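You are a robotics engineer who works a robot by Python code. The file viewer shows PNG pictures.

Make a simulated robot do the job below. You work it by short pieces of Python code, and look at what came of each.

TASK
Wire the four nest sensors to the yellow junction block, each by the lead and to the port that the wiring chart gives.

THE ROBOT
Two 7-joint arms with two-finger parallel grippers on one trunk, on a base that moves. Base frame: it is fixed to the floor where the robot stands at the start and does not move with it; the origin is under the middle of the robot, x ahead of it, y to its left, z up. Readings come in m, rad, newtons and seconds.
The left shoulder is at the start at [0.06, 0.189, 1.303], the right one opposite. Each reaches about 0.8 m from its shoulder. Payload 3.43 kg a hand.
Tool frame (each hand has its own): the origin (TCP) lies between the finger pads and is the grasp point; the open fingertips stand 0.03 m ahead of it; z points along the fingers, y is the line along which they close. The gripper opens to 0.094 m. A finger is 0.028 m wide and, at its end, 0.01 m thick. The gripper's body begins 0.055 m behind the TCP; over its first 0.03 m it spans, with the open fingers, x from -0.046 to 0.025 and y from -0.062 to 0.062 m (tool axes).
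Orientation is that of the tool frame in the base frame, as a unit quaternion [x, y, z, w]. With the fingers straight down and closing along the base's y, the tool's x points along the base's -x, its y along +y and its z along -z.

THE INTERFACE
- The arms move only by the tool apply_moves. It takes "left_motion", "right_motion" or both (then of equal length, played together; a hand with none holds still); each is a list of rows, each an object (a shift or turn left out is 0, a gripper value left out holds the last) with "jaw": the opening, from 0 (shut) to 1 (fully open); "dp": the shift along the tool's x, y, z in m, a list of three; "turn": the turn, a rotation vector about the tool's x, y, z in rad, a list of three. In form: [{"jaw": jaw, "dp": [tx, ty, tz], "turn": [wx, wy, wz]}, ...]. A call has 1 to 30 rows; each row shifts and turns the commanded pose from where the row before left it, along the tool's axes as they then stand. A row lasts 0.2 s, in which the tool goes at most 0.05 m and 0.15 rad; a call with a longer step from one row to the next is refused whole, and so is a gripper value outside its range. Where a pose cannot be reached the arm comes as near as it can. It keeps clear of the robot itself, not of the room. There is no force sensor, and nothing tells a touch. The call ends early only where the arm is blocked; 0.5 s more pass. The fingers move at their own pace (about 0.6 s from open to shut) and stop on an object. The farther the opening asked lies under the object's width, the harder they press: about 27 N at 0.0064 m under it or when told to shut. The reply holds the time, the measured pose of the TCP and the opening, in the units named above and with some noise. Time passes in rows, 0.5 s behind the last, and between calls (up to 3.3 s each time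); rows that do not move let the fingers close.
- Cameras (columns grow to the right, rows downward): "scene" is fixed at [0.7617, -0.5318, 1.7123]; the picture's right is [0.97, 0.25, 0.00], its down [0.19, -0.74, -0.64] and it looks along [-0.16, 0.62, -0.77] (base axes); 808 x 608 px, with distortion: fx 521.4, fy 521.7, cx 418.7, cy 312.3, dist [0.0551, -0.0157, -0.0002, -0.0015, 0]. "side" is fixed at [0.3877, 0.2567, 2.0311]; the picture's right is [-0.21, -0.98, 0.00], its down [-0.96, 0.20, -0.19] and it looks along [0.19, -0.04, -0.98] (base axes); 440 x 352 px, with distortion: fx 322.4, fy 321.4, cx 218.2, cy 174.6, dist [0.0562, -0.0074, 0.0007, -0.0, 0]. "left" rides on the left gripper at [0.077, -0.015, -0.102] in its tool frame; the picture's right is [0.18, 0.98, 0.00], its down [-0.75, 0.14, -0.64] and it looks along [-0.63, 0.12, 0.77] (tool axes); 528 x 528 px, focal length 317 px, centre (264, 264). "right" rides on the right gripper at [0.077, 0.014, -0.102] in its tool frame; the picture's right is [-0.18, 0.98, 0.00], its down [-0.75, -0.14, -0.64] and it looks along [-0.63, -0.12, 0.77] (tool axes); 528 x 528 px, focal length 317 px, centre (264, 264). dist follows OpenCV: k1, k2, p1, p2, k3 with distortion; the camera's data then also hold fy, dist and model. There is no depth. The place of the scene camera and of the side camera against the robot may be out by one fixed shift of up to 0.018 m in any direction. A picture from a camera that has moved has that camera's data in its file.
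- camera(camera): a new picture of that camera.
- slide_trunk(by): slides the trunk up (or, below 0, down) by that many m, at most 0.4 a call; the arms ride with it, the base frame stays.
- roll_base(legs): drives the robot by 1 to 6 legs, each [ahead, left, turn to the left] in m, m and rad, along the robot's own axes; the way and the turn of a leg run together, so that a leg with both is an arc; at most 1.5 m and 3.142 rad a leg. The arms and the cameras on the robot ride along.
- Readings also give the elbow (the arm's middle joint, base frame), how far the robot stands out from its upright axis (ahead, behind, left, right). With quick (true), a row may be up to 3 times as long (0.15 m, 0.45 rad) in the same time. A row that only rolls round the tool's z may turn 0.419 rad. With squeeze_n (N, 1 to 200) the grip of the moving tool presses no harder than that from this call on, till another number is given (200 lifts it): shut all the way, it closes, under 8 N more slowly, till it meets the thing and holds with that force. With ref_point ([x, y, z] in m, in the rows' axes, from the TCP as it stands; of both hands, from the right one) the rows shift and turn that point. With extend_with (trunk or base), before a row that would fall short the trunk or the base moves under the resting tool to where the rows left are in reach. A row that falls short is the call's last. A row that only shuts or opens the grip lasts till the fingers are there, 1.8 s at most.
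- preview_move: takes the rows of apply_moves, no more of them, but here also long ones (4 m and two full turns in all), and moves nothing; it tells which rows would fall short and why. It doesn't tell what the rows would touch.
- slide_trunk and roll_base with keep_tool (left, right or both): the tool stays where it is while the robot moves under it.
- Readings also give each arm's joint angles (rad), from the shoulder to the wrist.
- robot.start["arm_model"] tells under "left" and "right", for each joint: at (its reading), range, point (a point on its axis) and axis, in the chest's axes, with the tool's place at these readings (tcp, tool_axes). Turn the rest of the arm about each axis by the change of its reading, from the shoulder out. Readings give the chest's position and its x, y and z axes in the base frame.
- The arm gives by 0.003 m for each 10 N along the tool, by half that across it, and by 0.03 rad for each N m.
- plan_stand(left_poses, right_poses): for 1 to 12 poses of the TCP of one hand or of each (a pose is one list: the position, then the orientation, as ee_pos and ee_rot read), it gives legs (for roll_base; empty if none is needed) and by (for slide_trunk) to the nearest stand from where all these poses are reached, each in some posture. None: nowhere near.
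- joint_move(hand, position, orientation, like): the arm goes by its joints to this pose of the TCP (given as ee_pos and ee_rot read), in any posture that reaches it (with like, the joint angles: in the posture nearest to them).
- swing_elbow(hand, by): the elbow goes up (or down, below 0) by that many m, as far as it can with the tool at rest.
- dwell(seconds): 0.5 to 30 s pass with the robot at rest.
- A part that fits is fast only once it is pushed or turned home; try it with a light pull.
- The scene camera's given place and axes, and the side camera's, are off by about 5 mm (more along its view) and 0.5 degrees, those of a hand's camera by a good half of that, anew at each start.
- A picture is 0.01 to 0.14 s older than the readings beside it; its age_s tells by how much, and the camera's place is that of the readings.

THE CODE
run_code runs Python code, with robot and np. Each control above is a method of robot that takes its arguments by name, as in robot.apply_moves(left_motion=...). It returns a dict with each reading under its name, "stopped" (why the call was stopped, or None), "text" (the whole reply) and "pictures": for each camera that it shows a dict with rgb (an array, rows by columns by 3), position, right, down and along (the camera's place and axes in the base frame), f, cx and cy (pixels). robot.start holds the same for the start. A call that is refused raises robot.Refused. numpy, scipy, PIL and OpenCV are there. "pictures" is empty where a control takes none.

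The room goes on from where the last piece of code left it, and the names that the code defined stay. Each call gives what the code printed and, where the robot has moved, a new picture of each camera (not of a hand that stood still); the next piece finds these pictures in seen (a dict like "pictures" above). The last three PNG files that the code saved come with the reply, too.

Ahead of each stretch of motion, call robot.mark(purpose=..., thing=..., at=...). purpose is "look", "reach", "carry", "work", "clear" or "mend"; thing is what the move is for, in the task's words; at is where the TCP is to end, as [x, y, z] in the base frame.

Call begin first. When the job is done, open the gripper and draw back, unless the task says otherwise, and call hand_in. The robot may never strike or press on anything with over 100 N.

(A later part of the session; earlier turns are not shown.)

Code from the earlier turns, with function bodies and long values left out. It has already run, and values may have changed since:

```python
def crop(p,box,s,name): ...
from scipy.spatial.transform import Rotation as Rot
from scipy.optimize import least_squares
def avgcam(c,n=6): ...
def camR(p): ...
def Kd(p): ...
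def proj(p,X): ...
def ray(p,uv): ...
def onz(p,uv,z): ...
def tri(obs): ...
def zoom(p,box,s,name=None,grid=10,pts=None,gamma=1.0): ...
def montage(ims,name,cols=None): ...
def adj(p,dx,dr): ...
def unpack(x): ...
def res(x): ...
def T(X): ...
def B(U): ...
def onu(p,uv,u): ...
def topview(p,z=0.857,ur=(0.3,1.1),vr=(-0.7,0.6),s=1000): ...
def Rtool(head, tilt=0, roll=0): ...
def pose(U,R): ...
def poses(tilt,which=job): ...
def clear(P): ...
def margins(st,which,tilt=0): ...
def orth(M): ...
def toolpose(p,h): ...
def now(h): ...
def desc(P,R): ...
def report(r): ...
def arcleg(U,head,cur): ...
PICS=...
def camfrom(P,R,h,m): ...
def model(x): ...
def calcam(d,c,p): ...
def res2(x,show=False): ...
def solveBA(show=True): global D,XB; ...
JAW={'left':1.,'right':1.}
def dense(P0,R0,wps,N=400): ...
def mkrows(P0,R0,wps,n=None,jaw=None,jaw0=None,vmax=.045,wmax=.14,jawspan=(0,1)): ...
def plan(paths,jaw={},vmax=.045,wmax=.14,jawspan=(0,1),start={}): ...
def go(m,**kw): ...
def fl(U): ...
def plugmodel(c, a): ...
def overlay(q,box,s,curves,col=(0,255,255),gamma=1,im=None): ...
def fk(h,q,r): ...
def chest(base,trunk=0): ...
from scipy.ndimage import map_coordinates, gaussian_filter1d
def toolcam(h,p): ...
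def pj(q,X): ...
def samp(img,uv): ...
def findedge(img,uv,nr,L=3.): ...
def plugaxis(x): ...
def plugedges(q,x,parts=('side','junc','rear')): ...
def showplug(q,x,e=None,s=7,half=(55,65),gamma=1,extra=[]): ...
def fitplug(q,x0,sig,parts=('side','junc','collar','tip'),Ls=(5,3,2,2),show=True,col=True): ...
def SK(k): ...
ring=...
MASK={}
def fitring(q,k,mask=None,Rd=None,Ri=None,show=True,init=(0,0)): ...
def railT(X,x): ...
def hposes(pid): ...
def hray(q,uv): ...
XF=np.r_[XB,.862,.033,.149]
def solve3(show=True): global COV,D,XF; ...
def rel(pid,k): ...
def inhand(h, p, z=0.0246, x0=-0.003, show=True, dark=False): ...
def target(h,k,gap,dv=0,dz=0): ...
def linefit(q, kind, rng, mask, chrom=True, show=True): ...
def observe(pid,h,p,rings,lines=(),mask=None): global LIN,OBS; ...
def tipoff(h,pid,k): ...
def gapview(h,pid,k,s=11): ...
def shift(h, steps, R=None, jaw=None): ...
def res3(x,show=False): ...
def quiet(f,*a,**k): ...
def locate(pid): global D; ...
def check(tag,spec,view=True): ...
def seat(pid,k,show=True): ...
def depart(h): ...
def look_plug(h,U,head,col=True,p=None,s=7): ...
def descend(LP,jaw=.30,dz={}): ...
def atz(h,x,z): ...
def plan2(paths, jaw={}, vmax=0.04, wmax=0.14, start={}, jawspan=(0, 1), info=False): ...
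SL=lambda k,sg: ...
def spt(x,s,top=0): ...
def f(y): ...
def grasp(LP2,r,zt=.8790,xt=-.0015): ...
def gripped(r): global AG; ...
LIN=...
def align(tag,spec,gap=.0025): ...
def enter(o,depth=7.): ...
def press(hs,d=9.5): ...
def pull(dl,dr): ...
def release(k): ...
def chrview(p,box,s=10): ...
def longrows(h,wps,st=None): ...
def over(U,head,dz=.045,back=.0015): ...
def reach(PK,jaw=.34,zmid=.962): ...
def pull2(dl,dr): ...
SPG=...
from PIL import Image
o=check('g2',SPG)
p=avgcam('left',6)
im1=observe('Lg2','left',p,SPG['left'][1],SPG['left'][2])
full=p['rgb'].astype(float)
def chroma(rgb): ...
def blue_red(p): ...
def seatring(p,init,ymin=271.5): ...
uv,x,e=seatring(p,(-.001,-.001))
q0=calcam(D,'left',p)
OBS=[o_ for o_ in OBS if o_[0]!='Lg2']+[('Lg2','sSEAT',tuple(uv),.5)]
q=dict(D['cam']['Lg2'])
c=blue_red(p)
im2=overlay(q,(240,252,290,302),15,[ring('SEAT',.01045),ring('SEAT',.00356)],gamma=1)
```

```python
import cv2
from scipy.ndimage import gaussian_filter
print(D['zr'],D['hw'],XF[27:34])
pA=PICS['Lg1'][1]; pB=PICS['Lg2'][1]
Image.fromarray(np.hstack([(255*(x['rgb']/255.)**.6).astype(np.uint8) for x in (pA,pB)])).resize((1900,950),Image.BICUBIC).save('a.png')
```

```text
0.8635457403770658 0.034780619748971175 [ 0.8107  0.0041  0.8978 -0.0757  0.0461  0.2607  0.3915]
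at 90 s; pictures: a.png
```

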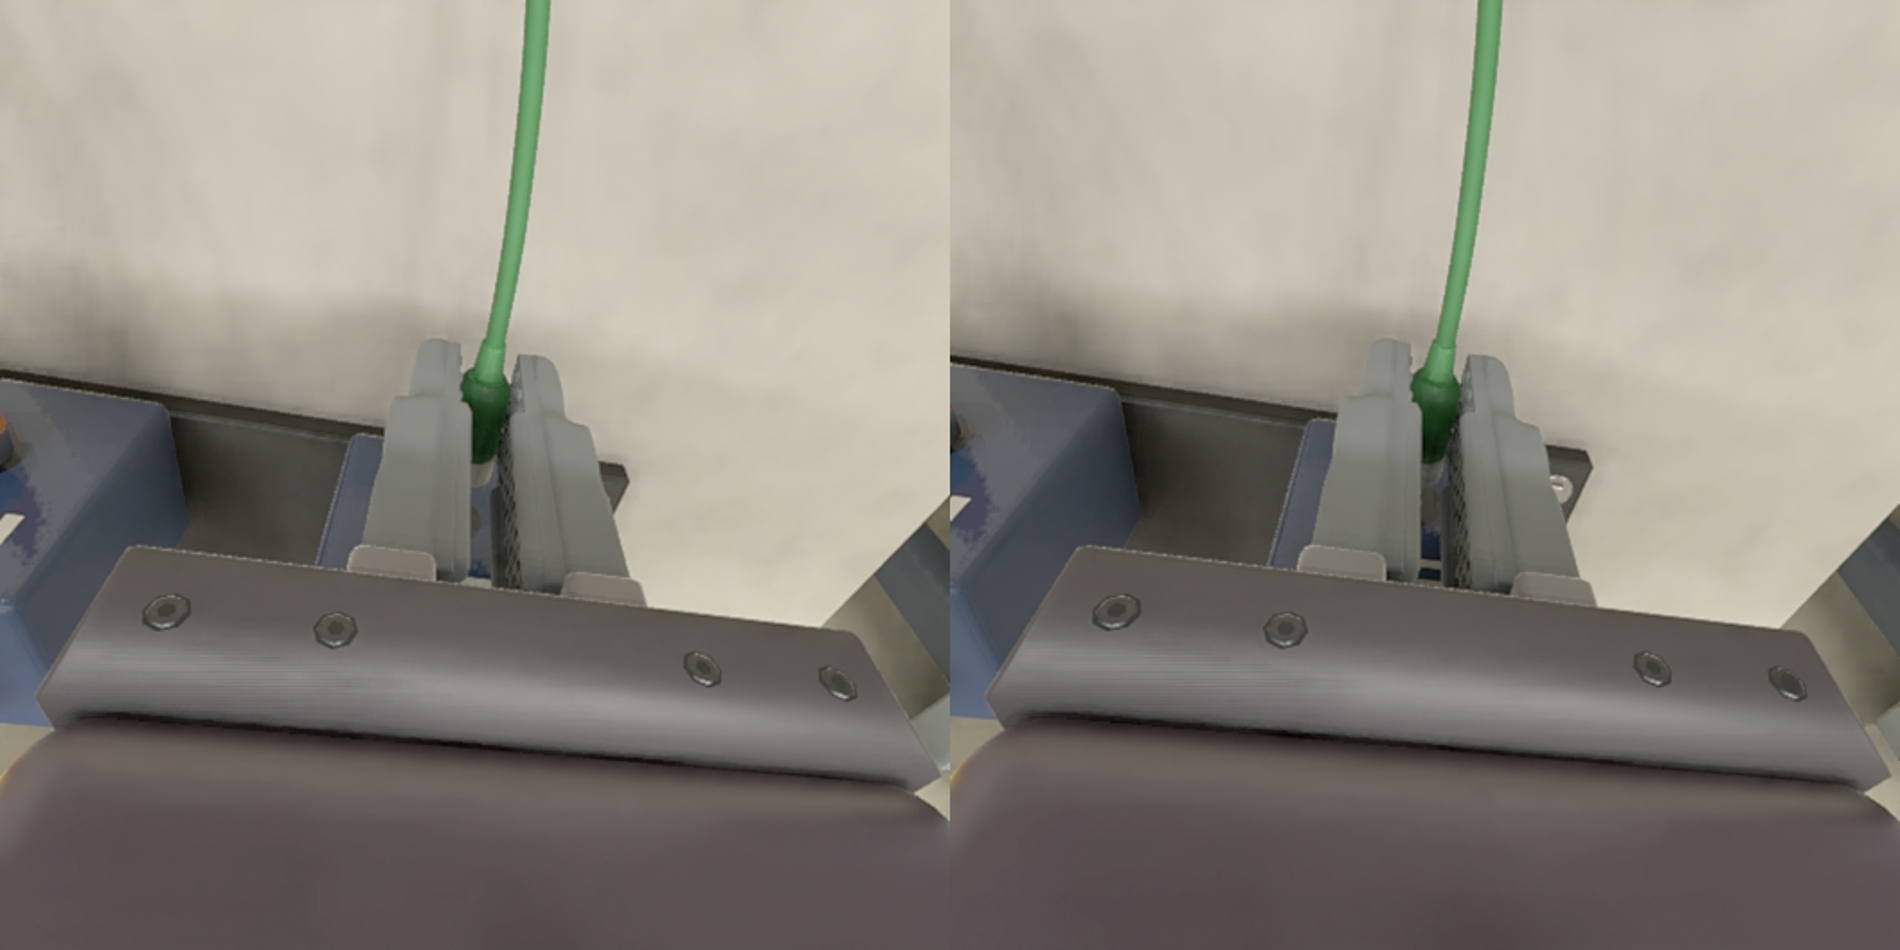

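```python
def onplane(q,uv,ax,val):
    o_,v=hray(q,uv); a=railT(o_,XF); b=railT(o_+v,XF)-a; t=(val-a[ax])/b[ax]; return o_+v*t
ZT=.850; ZR=D['zr']; UF=XF[27]
SEG=[((4,211),(84,222.5),2,ZR),((4,205),(100,219.5),2,ZT),((104,220),(200,235),2,ZT),((94.5,234),(102.5,286),2,ZR),((192,247),(177,304),0,UF),
     ((336,256.5),(344,258),2,ZT),((348,269),(342,281),2,ZR),((522,282),(495,309),2,ZT),((490,314),(463,341),2,ZT),((4,287),(11,286.5),0,UF),((11,290),(4,297),0,UF)]
def relmotion(a,b,seg=SEG,tex=True):
    qa=D['cam'][a]; A=PICS[a][1]['rgb'].astype(float); Bi=PICS[b][1]['rgb'].astype(float); Pb,Rb=D['tool'][b]
    cam=lambda z:camfrom(Pb+z[:3],Rot.from_rotvec(z[3:]).as_matrix()@Rb,'left',D['left'])
    qb=cam(np.zeros(6)); obs=[]
    for p0,p1,ax,val in seg:
        p0=np.array(p0,float);p1=np.array(p1,float); n=max(4,int(np.linalg.norm(p1-p0)/1.5)); uv=p0+(p1-p0)*np.linspace(0,1,n)[:,None]
        t=(p1-p0)/np.linalg.norm(p1-p0); nr=np.tile([t[1],-t[0]],(n,1)); e,g,ok=findedge(A,uv,nr,2.5)
        d=((e-uv)*nr).sum(1); s=np.linspace(-1,1,n); co=np.polyfit(s[ok],d[ok],1) if ok.sum()>8 else [0,np.median(d[ok])]; e=uv+np.polyval(co,s)[:,None]*nr
        X=np.array([onplane(qa,w,ax,val) for w in e]); ub=pj(qb,X); tb=ub[-1]-ub[0]; tb/=np.linalg.norm(tb); nb=np.tile([tb[1],-tb[0]],(n,1))
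        e2,g2,ok2=findedge(Bi,ub,nb,3); ok2&=(ub>2).all(1)&(ub<525).all(1)
        if ok2.sum()<3: continue
        d2=np.median(((e2-ub)*nb).sum(1)[ok2]); obs.append((X[ok2].mean(0),pj(qb,X[ok2].mean(0))[0]+d2*nb[0],nb[0],.15 if n>10 else .3)); print(p0,'d px %.2f'%d2,'sd %.2f'%np.std(((e2-ub)*nb).sum(1)[ok2]))
    if tex:
        hp=lambda I:(gaussian_filter(np.log(I.mean(2)+1),1.5)-gaussian_filter(np.log(I.mean(2)+1),7))
        HA,HB=hp(A),hp(Bi)
        for cx_,cy_ in [(60,50),(140,50),(210,50),(60,110),(140,110),(360,50),(420,50),(480,50),(360,120),(420,120),(480,120),(400,190),(470,190),(410,255),(470,245)]:
            g=np.mgrid[-26:27:2,-26:27:2].reshape(2,-1).T+[cx_,cy_]; X=np.array([onplane(qa,w,2,ZT) for w in g]); ub=pj(qb,X); va=map_coordinates(HA,g.T[::-1],order=1)
            s=least_squares(lambda d:map_coordinates(HB,(ub+d[:2]).T[::-1],order=1)-va*d[2],[0,0,1],diff_step=None,x_scale=1)
            cc=np.corrcoef(va,map_coordinates(HB,(ub+s.x[:2]).T[::-1],order=1))[0,1]; print((cx_,cy_),s.x[:2],'cc %.2f'%cc)
            if cc>.85:
                Xm=X.mean(0)
                for nb in np.eye(2): obs.append((Xm,pj(qb,Xm)[0]+s.x[:2],nb,.35))
    f=lambda z:np.r_[[(pj(cam(z),X)[0]-u)@n/sg for X,u,n,sg in obs],z[:3]/.005,z[3:]/.02]
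    s=least_squares(f,np.zeros(6),x_scale=.001,loss='soft_l1'); C=np.linalg.inv(s.jac.T@s.jac)
    P=Pb+s.x[:3]; R=Rot.from_rotvec(s.x[3:]).as_matrix()@Rb
    print('cost %.1f n %d'%(s.cost,len(obs)),'sd mm',np.sqrt(np.diag(C))[:3]*1000); print('from',desc(*D['tool'][a])); print('to  ',desc(P,R)); return P,R,cam(s.x)
P2,R2,q2=relmotion('Lg1','Lg2')
D['tool']['Lg2r']=(P2,R2); tipoff('left','Lg2r','SEAT'); print(pj(q2,D['pts']['sSEAT']))
```

```text
[  4. 211.] d px -0.09 sd 0.15
[  4. 205.] d px 0.09 sd 0.13
[104. 220.] d px 0.16 sd 0.12
[ 94.5 234. ] d px 0.95 sd 0.17
[192. 247.] d px 0.74 sd 0.20
[336.  256.5] d px 0.18 sd 0.14
[348. 269.] d px -1.07 sd 0.11
[522. 282.] d px -2.32 sd 0.02
[490. 314.] d px -2.31 sd 0.05
[ 11. 290.] d px 1.56 sd 0.17
(60, 50) [2.1419 0.9972] cc 0.88
(140, 50) [1.0019 2.1757] cc 0.64
(210, 50) [0.2184 2.5451] cc 0.60
(60, 110) [3.2322 2.8021] cc 0.71
(140, 110) [0.149  1.5232] cc 0.80
(360, 50) [-0.276   1.1514] cc 0.61
(420, 50) [-0.4547  2.0038] cc 0.66
(480, 50) [-2.2786  2.8586] cc 0.89
(360, 120) [-3.9705  1.403 ] cc 0.48
(420, 120) [-1.8044  0.9636] cc 0.75
(480, 120) [-2.2191  0.9411] cc 0.83
(400, 190) [-1.6943 -0.6001] cc 0.17
(470, 190) [-2.4212  0.8949] cc 0.76
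(410, 255) [-1.7894  0.1083] cc 0.81
(470, 245) [-2.7781  1.0841] cc 0.64
cost 2.1 n 14 sd mm [0.1934 0.0782 0.1054]
from uvz [0.7657 0.3171 0.9229] head 0.41 tilt 0.47 roll -0.00
to   uvz [0.7743 0.3155 0.9224] head -0.04 tilt -0.20 roll 0.02
left socket SEAT minus tip, mm (u,v,z): [2.9132 0.2901 0.4545] | uvz [0.7743 0.3155 0.9224] head -0.04 tilt -0.20 roll 0.02
[[253.8978 278.2823]]
at 90 s; pictures: none, as the robot has not moved
```

```python
D['tool']['Lg2']=(P2,R2); D['cam']['Lg2']=q2
o={'left':np.array([.0029,.0003,.00045]),'right':o['right']}
robot.mark(purpose='work',thing='green lead into sensor SEAT and port 3',at=fl(target('right','3',-.0085)[0]))
r=go(enter(o))
SPG={'left':('SEAT',[],SPG['left'][2]),'right':('3',[('1',.15)],SPG['right'][2])}
o2=check('g3',SPG)
print({h:(v[0]+v[2]*.9)*1000 for h,v in o2.items()})
```

```text
stopped: None t 90.9 base [0.2153, 0.1308, 0.392] trunk [-0.872, 0.118]
left uvz [0.7791 0.3126 0.9229] head 0.25 tilt -0.65 roll 0.05 read [0.7804 0.3144 0.9224] grip 0.0131 q [0.208, 1.08, 0.56, 0.881, -0.007, 0.627, -0.18]
right uvz [ 0.7818 -0.053   0.9224] head 0.10 tilt -0.32 roll 0.00 read [ 0.781  -0.0516  0.9226] grip 0.0131 q [-0.229, 1.206, 0.302, 1.037, 0.005, 0.604, 0.206]
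Lg3 shift [0.0755 1.6603 0.2576] cost 1.7 8
left body centre in tool [-3.3269  0.     24.9   ] rms 0.34 6
left socket SEAT minus tip, mm (u,v,z): [-2.5346  1.5781 -0.0948] | uvz [0.7799 0.314  0.9232] head 0.27 tilt -0.65 roll 0.05
Rg3 shift [-0.1081  0.3761  0.0834] cost 0.2 10
right body centre in tool [-3.3694  0.     24.5   ] rms 0.08 6
right socket 3 minus tip, mm (u,v,z): [-3.169  -0.1354  0.0599] | uvz [ 0.7818 -0.0526  0.9225] head 0.11 tilt -0.31 roll 0.00
{'left': np.float64(-2.6199699125887266), 'right': np.float64(-3.1150703377581523)}
at 91 s; pictures: scene, right, left, side, a.png
```

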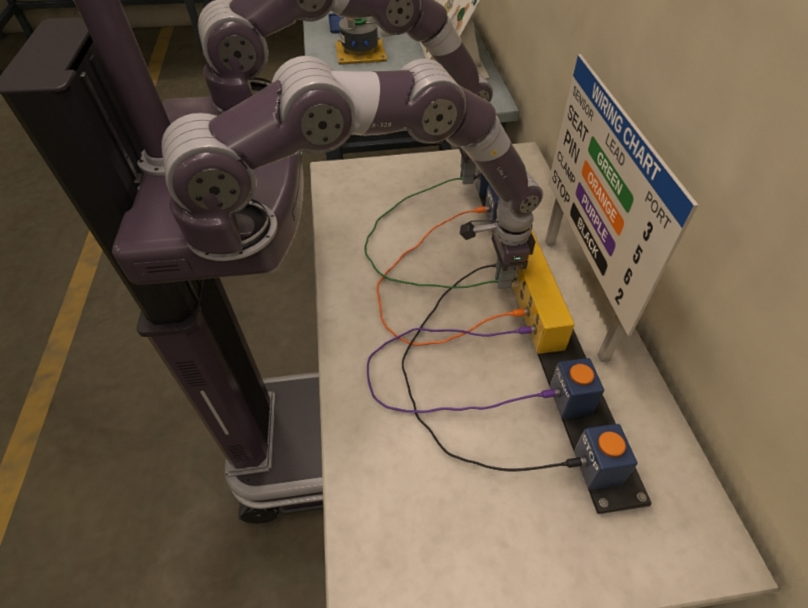

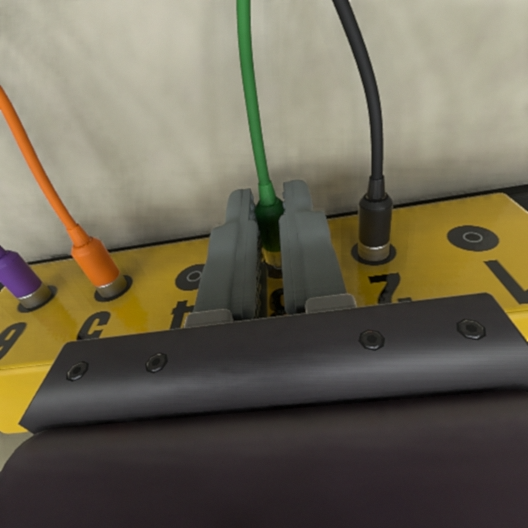

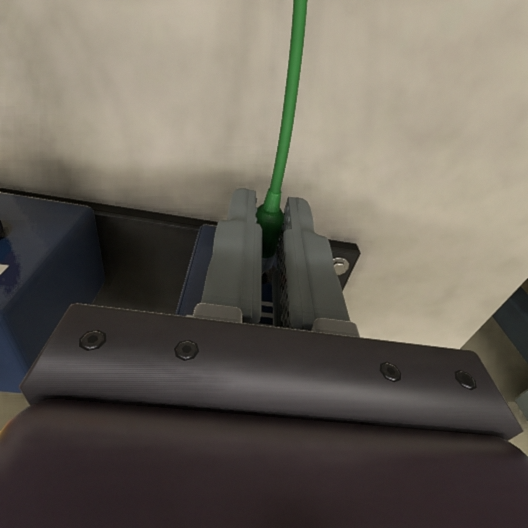

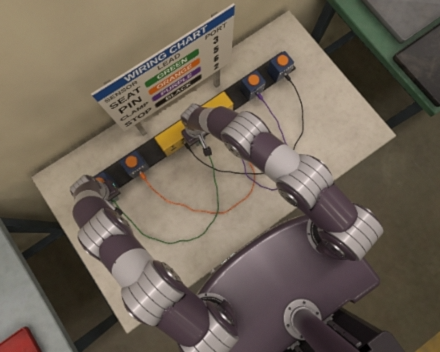

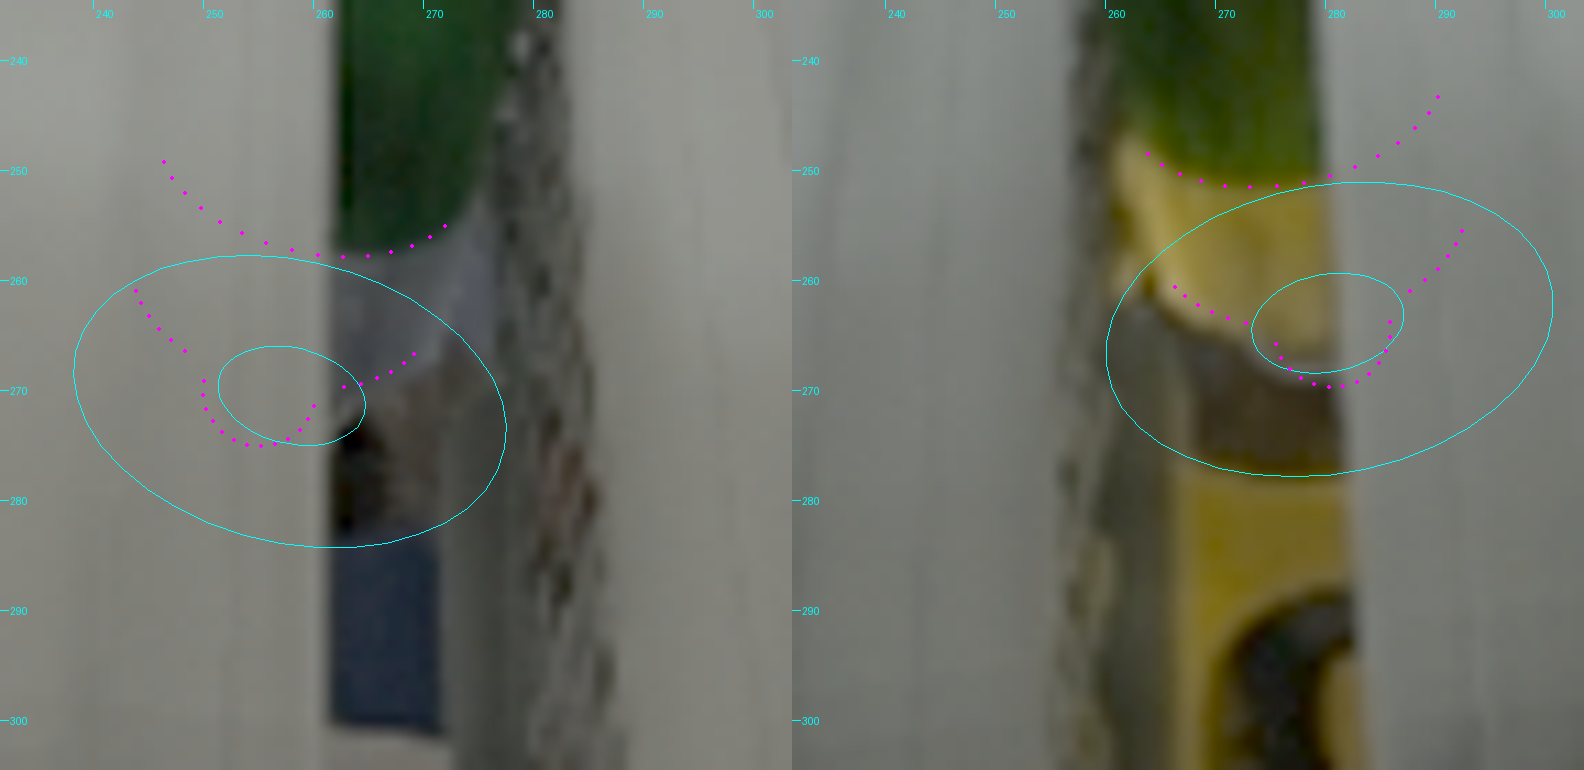

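```python
P3,R3,q3=relmotion('Lg1','Lg3',tex=False)
D['tool']['Lg3r']=(P3,R3); v=tipoff('left','Lg3r','SEAT')
if v[0]+v[2]*.9<-.0018:
    r=go(press(SPG)); o4=check('g4',SPG); seat('Lg4','SEAT'); seat('Rg4','3')
```

```text
[  4. 211.] d px 0.35 sd 0.14
[  4. 205.] d px 0.64 sd 0.12
[104. 220.] d px 0.70 sd 0.12
[ 94.5 234. ] d px -1.24 sd 0.26
[192. 247.] d px -1.55 sd 0.11
[336.  256.5] d px 0.76 sd 0.09
[348. 269.] d px -1.57 sd 0.04
[522. 282.] d px -1.84 sd 0.05
[490. 314.] d px -1.87 sd 0.06
[  4. 287.] d px 0.23 sd 0.11
[ 11. 290.] d px -1.92 sd 0.18
cost 1.4 n 11 sd mm [0.2476 0.1072 0.1899]
from uvz [0.7657 0.3171 0.9229] head 0.41 tilt 0.47 roll -0.00
to   uvz [0.7799 0.3147 0.9232] head 0.27 tilt -0.34 roll 0.19
left socket SEAT minus tip, mm (u,v,z): [-2.7447  0.8179 -0.2864] | uvz [0.7799 0.3147 0.9232] head 0.27 tilt -0.34 roll 0.19
stopped: None t 92.2 base [0.2153, 0.1308, 0.392] trunk [-0.872, 0.118]
left uvz [0.7854 0.3148 0.9235] head 0.04 tilt -0.98 roll -0.09 read [0.786  0.3152 0.9222] grip 0.0131 q [0.206, 1.122, 0.525, 0.843, -0.007, 0.668, -0.182]
right uvz [ 0.7878 -0.0545  0.923 ] head 0.18 tilt -0.78 roll 0.07 read [ 0.7878 -0.0527  0.9244] grip 0.0131 q [-0.223, 1.243, 0.276, 0.991, 0.009, 0.646, 0.199]
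Lg4 shift [-0.0556  0.773   0.0673] cost 0.4 8
left body centre in tool [-3.3079  0.     24.9   ] rms 0.36 6
left socket SEAT minus tip, mm (u,v,z): [-8.1243  0.3191 -0.262 ] | uvz [0.7856 0.3155 0.9235] head 0.05 tilt -0.97 roll -0.09
Rg4 shift [-1.1517  1.1751  0.0708] cost 1.9 10
right body centre in tool [-3.3936  0.     24.5   ] rms 0.12 6
right socket 3 minus tip, mm (u,v,z): [-8.4151  0.1924 -0.3478] | uvz [ 0.7872 -0.053   0.9231] head 0.19 tilt -0.77 roll 0.08
Lg4 SEAT junction -8.22 collar front 0.40 disc edge -0.12 mm (rel. to face)
Rg4 3 junction -7.83 collar front 0.89 disc edge 0.17 mm (rel. to face)
at 92 s; pictures: scene, right, left, side, a.png
```

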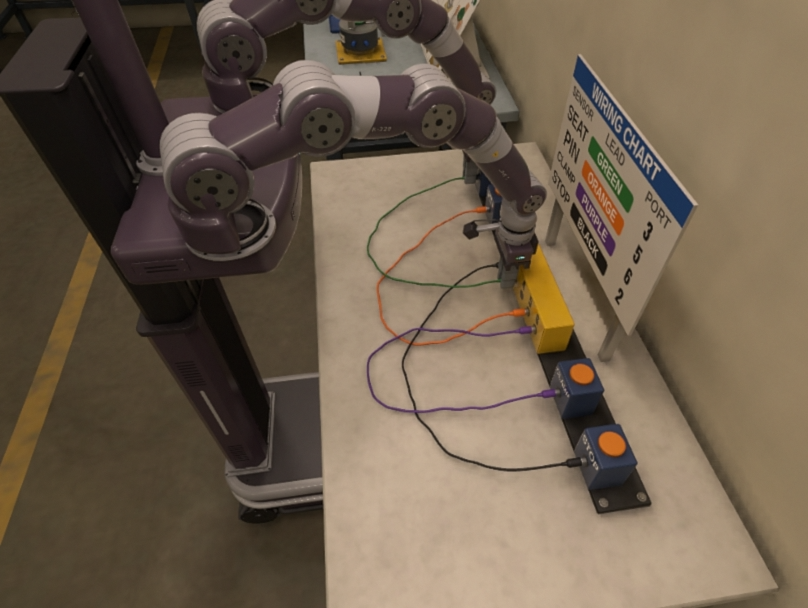

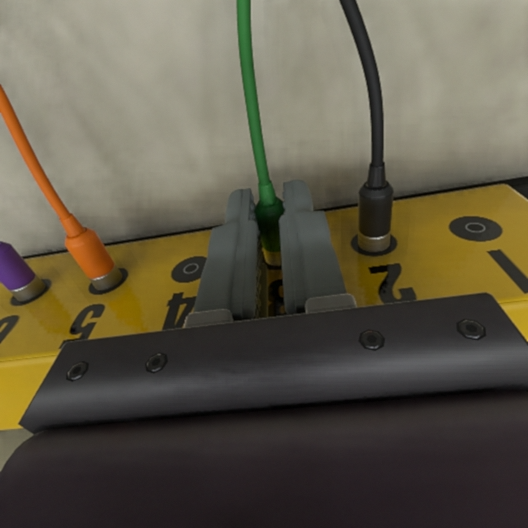

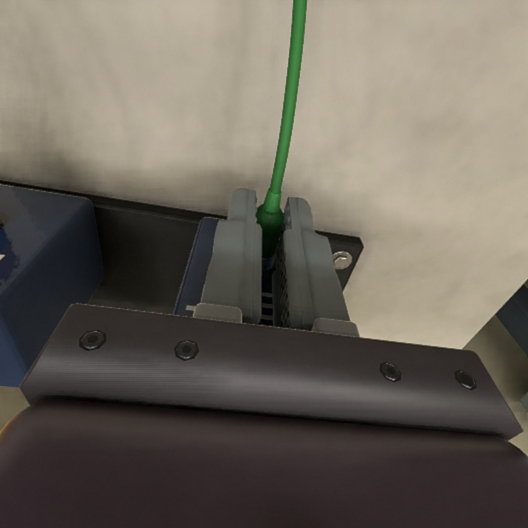

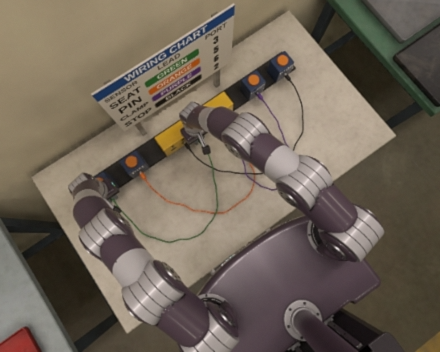

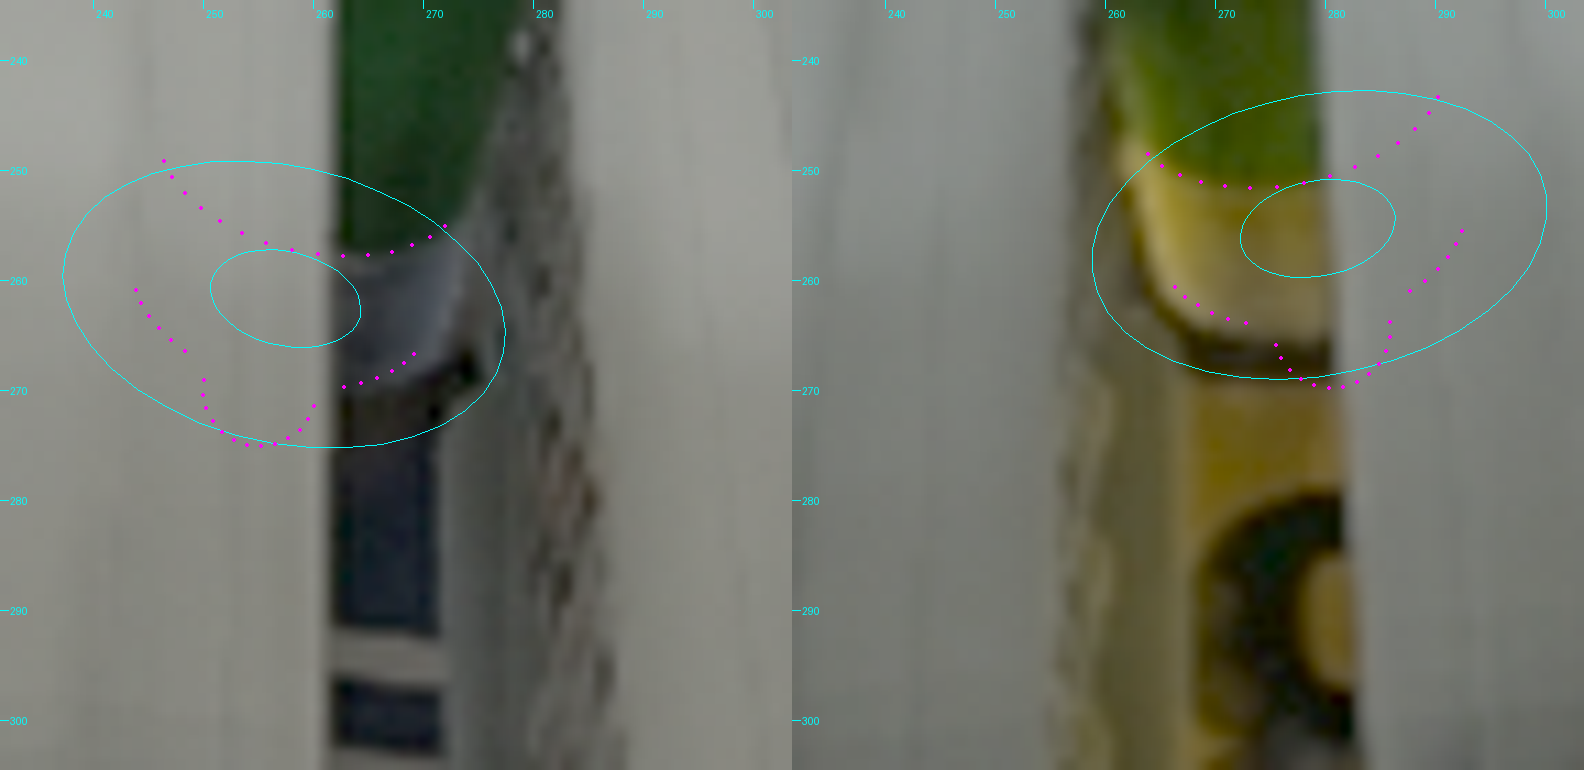

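```python
robot.mark(purpose='work',thing='green lead: light pull on both plugs',at=fl(target('right','3',-.008)[0]))
r=go(pull2(11.3,10.7)); o5=check('g5',SPG); seat('Lg5','SEAT'); seat('Rg5','3')
```

```text
stopped: None t 93.7 base [0.2158, 0.131, 0.392] trunk [-0.872, 0.118]
left uvz [0.7856 0.3142 0.9228] head 0.01 tilt 0.13 roll 0.09 read [0.7857 0.3153 0.9217] grip 0.0131 q [0.211, 1.072, 0.565, 0.888, -0.002, 0.611, -0.192]
right uvz [ 0.7874 -0.0534  0.9225] head 0.13 tilt 0.18 roll 0.03 read [ 0.7875 -0.0527  0.924 ] grip 0.0131 q [-0.229, 1.197, 0.307, 1.042, 0.003, 0.59, 0.208]
Lg5 shift [-0.7123  0.9788 -0.2931] cost 1.1 8
left body centre in tool [-3.3985  0.     24.9   ] rms 0.33 6
left socket SEAT minus tip, mm (u,v,z): [-8.4514  0.431   0.1753] | uvz [0.7854 0.3153 0.9225] head 0.01 tilt 0.12 roll 0.10
Rg5 shift [-0.7333  0.4425 -0.0288] cost 0.6 10
right body centre in tool [-3.3799  0.     24.5   ] rms 0.11 6
right socket 3 minus tip, mm (u,v,z): [-8.5014 -0.0071 -0.2556] | uvz [ 0.7869 -0.0527  0.9225] head 0.11 tilt 0.18 roll 0.05
Lg5 SEAT junction -8.72 collar front -0.15 disc edge -0.39 mm (rel. to face)
Rg5 3 junction -8.19 collar front 0.74 disc edge 0.30 mm (rel. to face)
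at 94 s; pictures: scene, side, a.png
```

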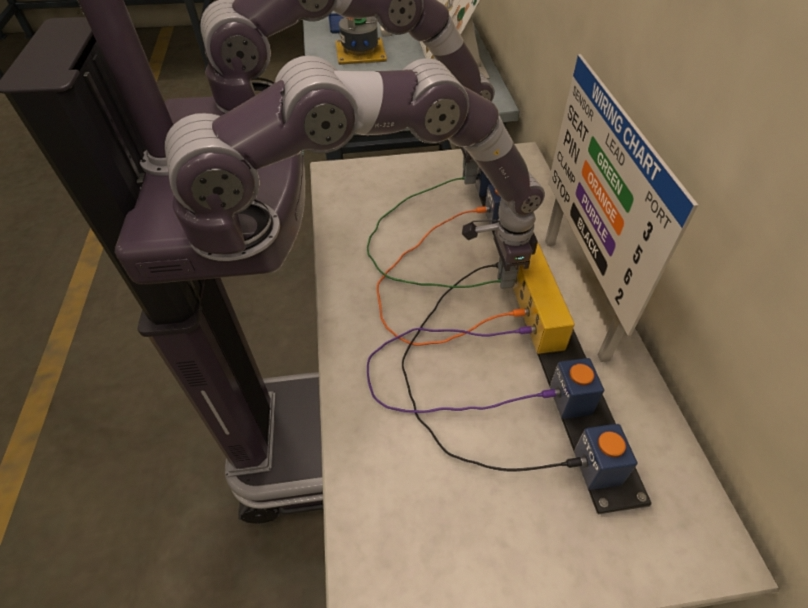

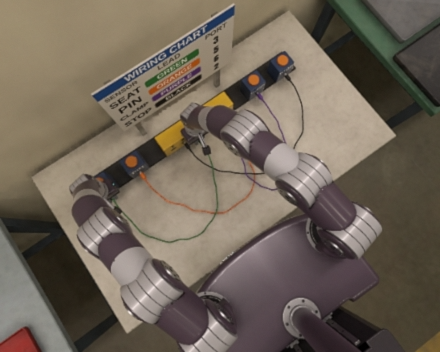

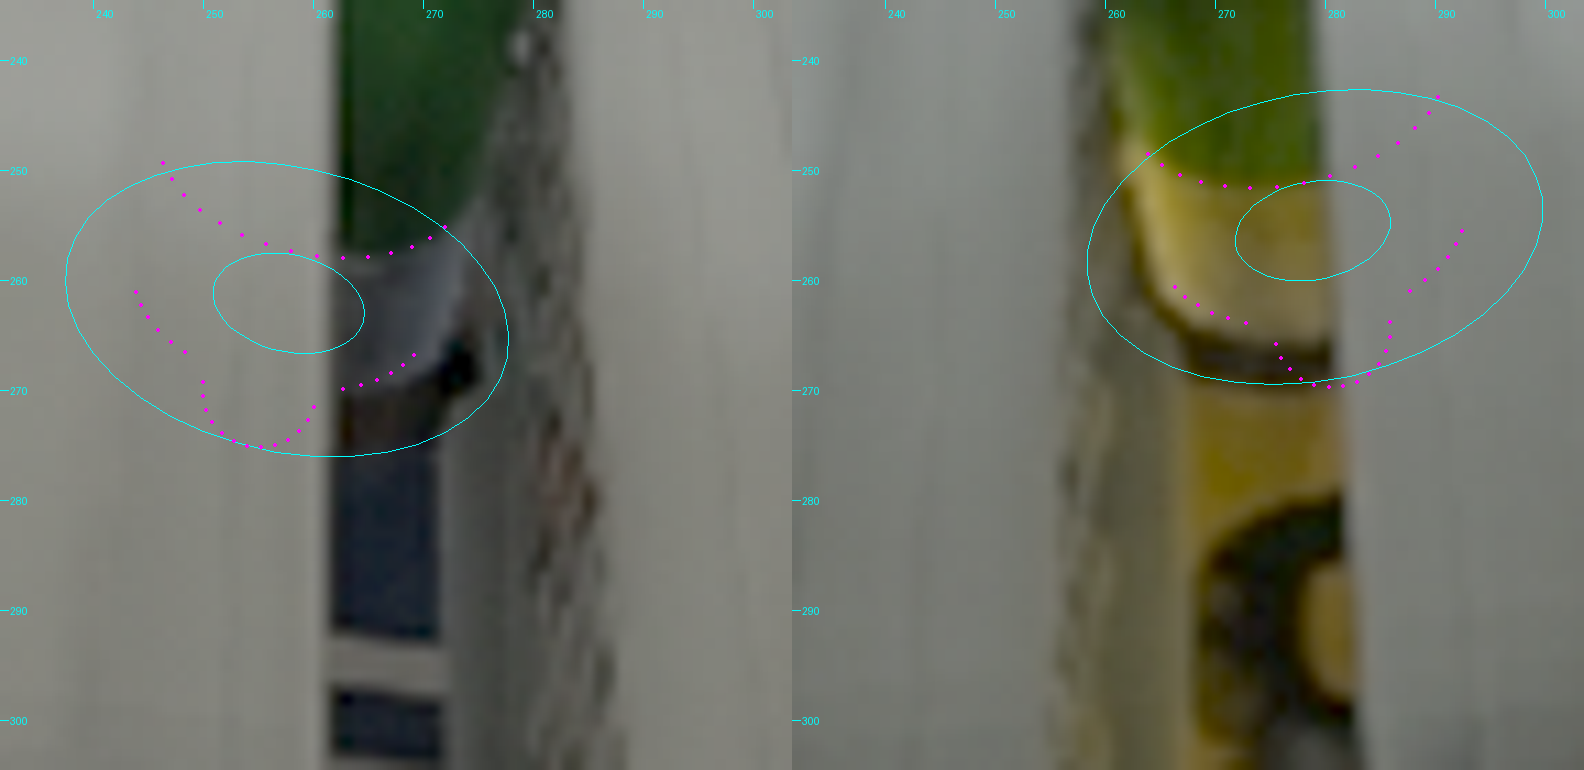

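```python
J0=dict(JAW)
for h in SPG: JAW[h]=.29
END={h:np.array([.68,T(now(h)[0])[1],1.03]) for h in SPG}
lift=plan2({h:[depart(h),(END[h],Rtool(0))] for h in SPG},jaw={h:1.0 for h in SPG},jawspan=(0.5,1))
JAW.update(J0)
mm={h+'_motion':[dict(shift(h,[(1.5,0,0)])[0],jaw=.17),{'jaw':.29}]+lift[h+'_motion'] for h in SPG}
for k,v in mm.items():
    print(k)
    for row in v: print('  ',np.round(np.array(row.get('dp',[0,0,0]))*1000,1),np.round(row.get('turn',[0,0,0]),3),row.get('jaw'))
print(robot.preview_move(**mm)['text'])
```

```text
left_motion
   [-1.5  0.   0. ] [0 0 0] 0.17
   [0 0 0] [0 0 0] 0.29
   [  1.3   0.  -11.2] [0.001 0.001 0.   ] 0.29
   [  7.6   0.  -26.2] [0.001 0.001 0.   ] 0.29
   [ 17.8   0.  -26.4] [0. 0. 0.] 0.29
   [ 24.3  -0.  -20.4] [0. 0. 0.] 0.39142857142857135
   [ 28.1   0.  -14.6] [0. 0. 0.] 0.5942857142857143
   [19.1  0.  -6.5] [0. 0. 0.] 0.7971428571428569
   [ 7.3 -0.  -1.9] [0. 0. 0.] 1.0
right_motion
   [-1.5  0.   0. ] [0 0 0] 0.17
   [0 0 0] [0 0 0] 0.29
   [  1.3   0.  -11.2] [0.    0.001 0.001] 0.29
   [  7.6   0.  -26.2] [0.    0.002 0.001] 0.29
   [ 18.1  -0.  -26.5] [0. 0. 0.] 0.29
   [ 24.7   0.  -20.5] [0. 0. 0.] 0.39142857142857135
   [ 28.6   0.  -14.7] [0. 0. 0.] 0.5942857142857143
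   [19.5  0.  -6.6] [0. 0. 0.] 0.7971428571428569
   [ 7.5 -0.  -1.9] [0. 0. 0.] 1.0
every row is in reach
at 94 s; pictures: scene, side
```

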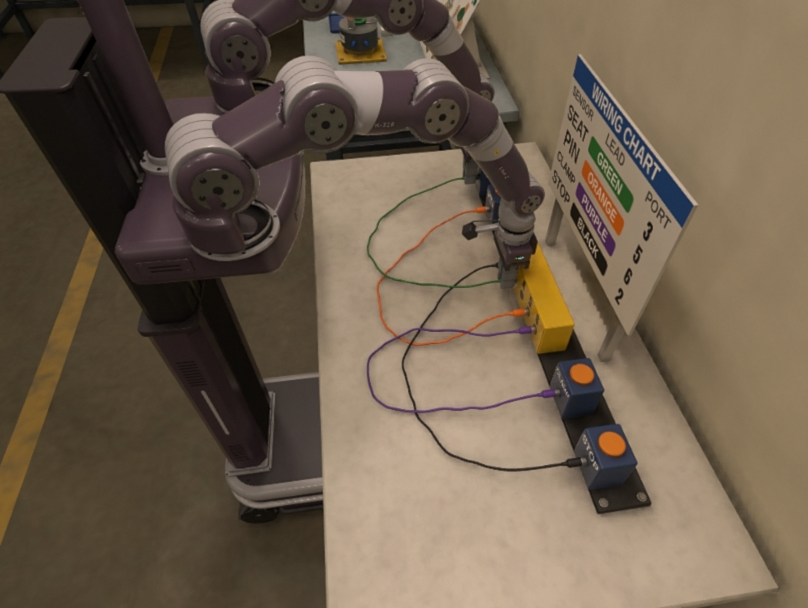

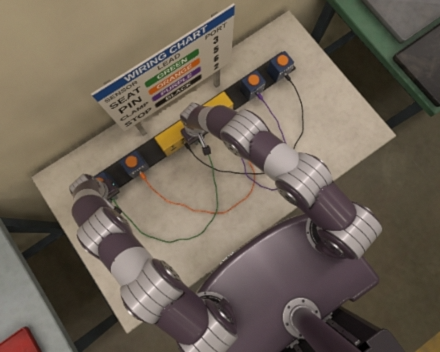

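```python
robot.mark(purpose='clear',thing='green lead in sensor SEAT and port 3',at=fl(END['right']))
r=go({k:v[:2] for k,v in mm.items()})
import re
print(r['text'][:600])
ok=[kk for kk in r if 'grip' in kk or 'open' in kk or 'jaw' in kk]; print({kk:r[kk] for kk in ok})
if r['stopped'] is None:
    r=go({k:v[2:] for k,v in mm.items()})
```

```text
stopped: None t 95.1 base [0.2154, 0.1309, 0.392] trunk [-0.872, 0.118]
left uvz [0.784  0.3134 0.9234] head 0.01 tilt -0.50 roll 0.04 read [0.785  0.3139 0.9232] grip 0.0275 q [0.208, 1.077, 0.56, 0.885, -0.005, 0.625, -0.188]
right uvz [ 0.786  -0.0522  0.9215] head 0.15 tilt 0.17 roll 0.03 read [ 0.7859 -0.0511  0.9205] grip 0.0271 q [-0.23, 1.203, 0.305, 1.038, 0.002, 0.592, 0.209]
time_s: 95.1
left_ee_pos: [0.5968, 0.5988, 0.9232]
left_ee_rot: [-0.202, 0.979, 0.001, -0.003]
left_grip_width: 0.0275
left_joint angles: [0.208, 1.077, 0.56, 0.885, -0.005, 0.625, -0.188]
left_elbow: [0.4434, 0.4918, 1.3333]
right_ee_pos: [0.742, 0.2639, 0.9205]
right_ee_rot: [-0.203, 0.979, 0.0, 0.0]
right_grip_width: 0.0271
right_joint angles: [-0.23, 1.203, 0.305, 1.038, 0.002, 0.592, 0.209]
right_elbow: [0.5937, 0.1561, 1.3345]
left joints allow a turn about the tool's z of: [2.793, -3.142]
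right joints allow a turn about the tool's z of: [2.793, -3.142]
trunk travel left (down, up): [-0.
{'left_grip_width': 0.0275, 'right_grip_width': 0.0271}
stopped: None t 96.9 base [0.2154, 0.1309, 0.392] trunk [-0.872, 0.118]
left uvz [0.6815 0.3149 1.0312] head -0.05 tilt -0.48 roll 0.01 read [0.6809 0.3158 1.0315] grip 0.0939 q [0.264, 0.438, 0.794, 1.443, -0.003, 0.469, -0.244]
right uvz [ 0.6785 -0.0554  1.0309] head 0.02 tilt -0.23 roll -0.09 read [ 0.6787 -0.0554  1.0318] grip 0.094 q [-0.283, 0.6, 0.504, 1.628, 0.002, 0.41, 0.265]
at 97 s; pictures: scene, right, left, side
```

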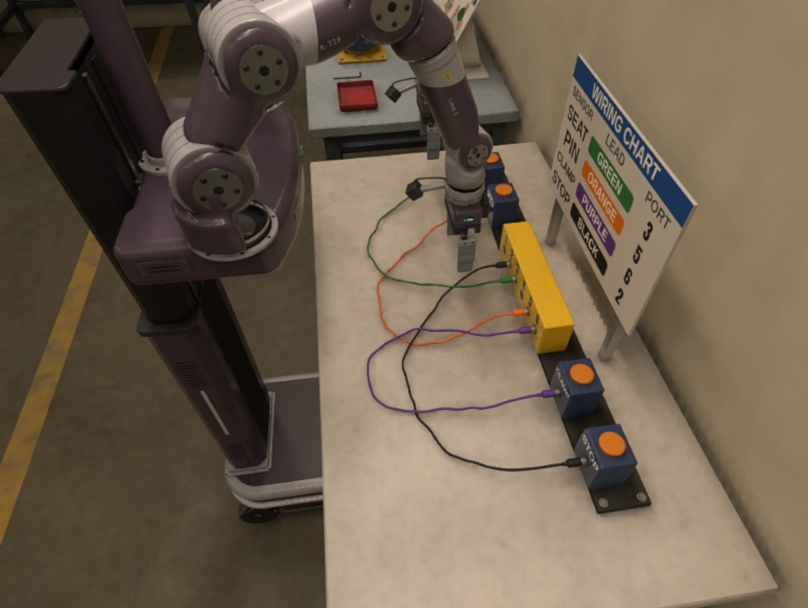

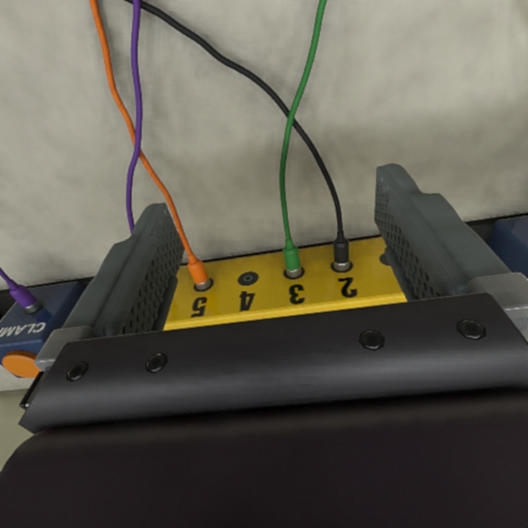

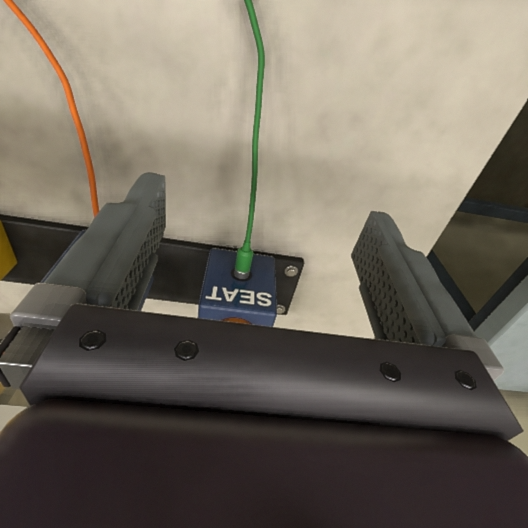

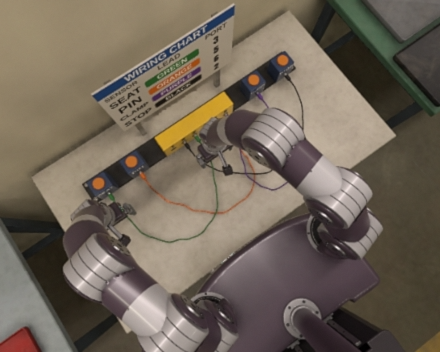

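```python
ps=avgcam('scene',6); pd=avgcam('side',6); pl=avgcam('left',4); pr=avgcam('right',4)
montage([zoom(ps,(470,235,600,365),7,grid=0,gamma=.8),zoom(ps,(520,360,650,490),7,grid=0,gamma=.8)],'a.png')
montage([zoom(pr,(170,220,400,330),5,grid=0,gamma=.7),zoom(pl,(190,220,310,330),5,grid=0,gamma=.7)],'b.png')
zoom(pd,(70,35,330,255),7,grid=0,gamma=.8).save('c.png')
```

```text
at 97 s; pictures: a.png, c.png
```

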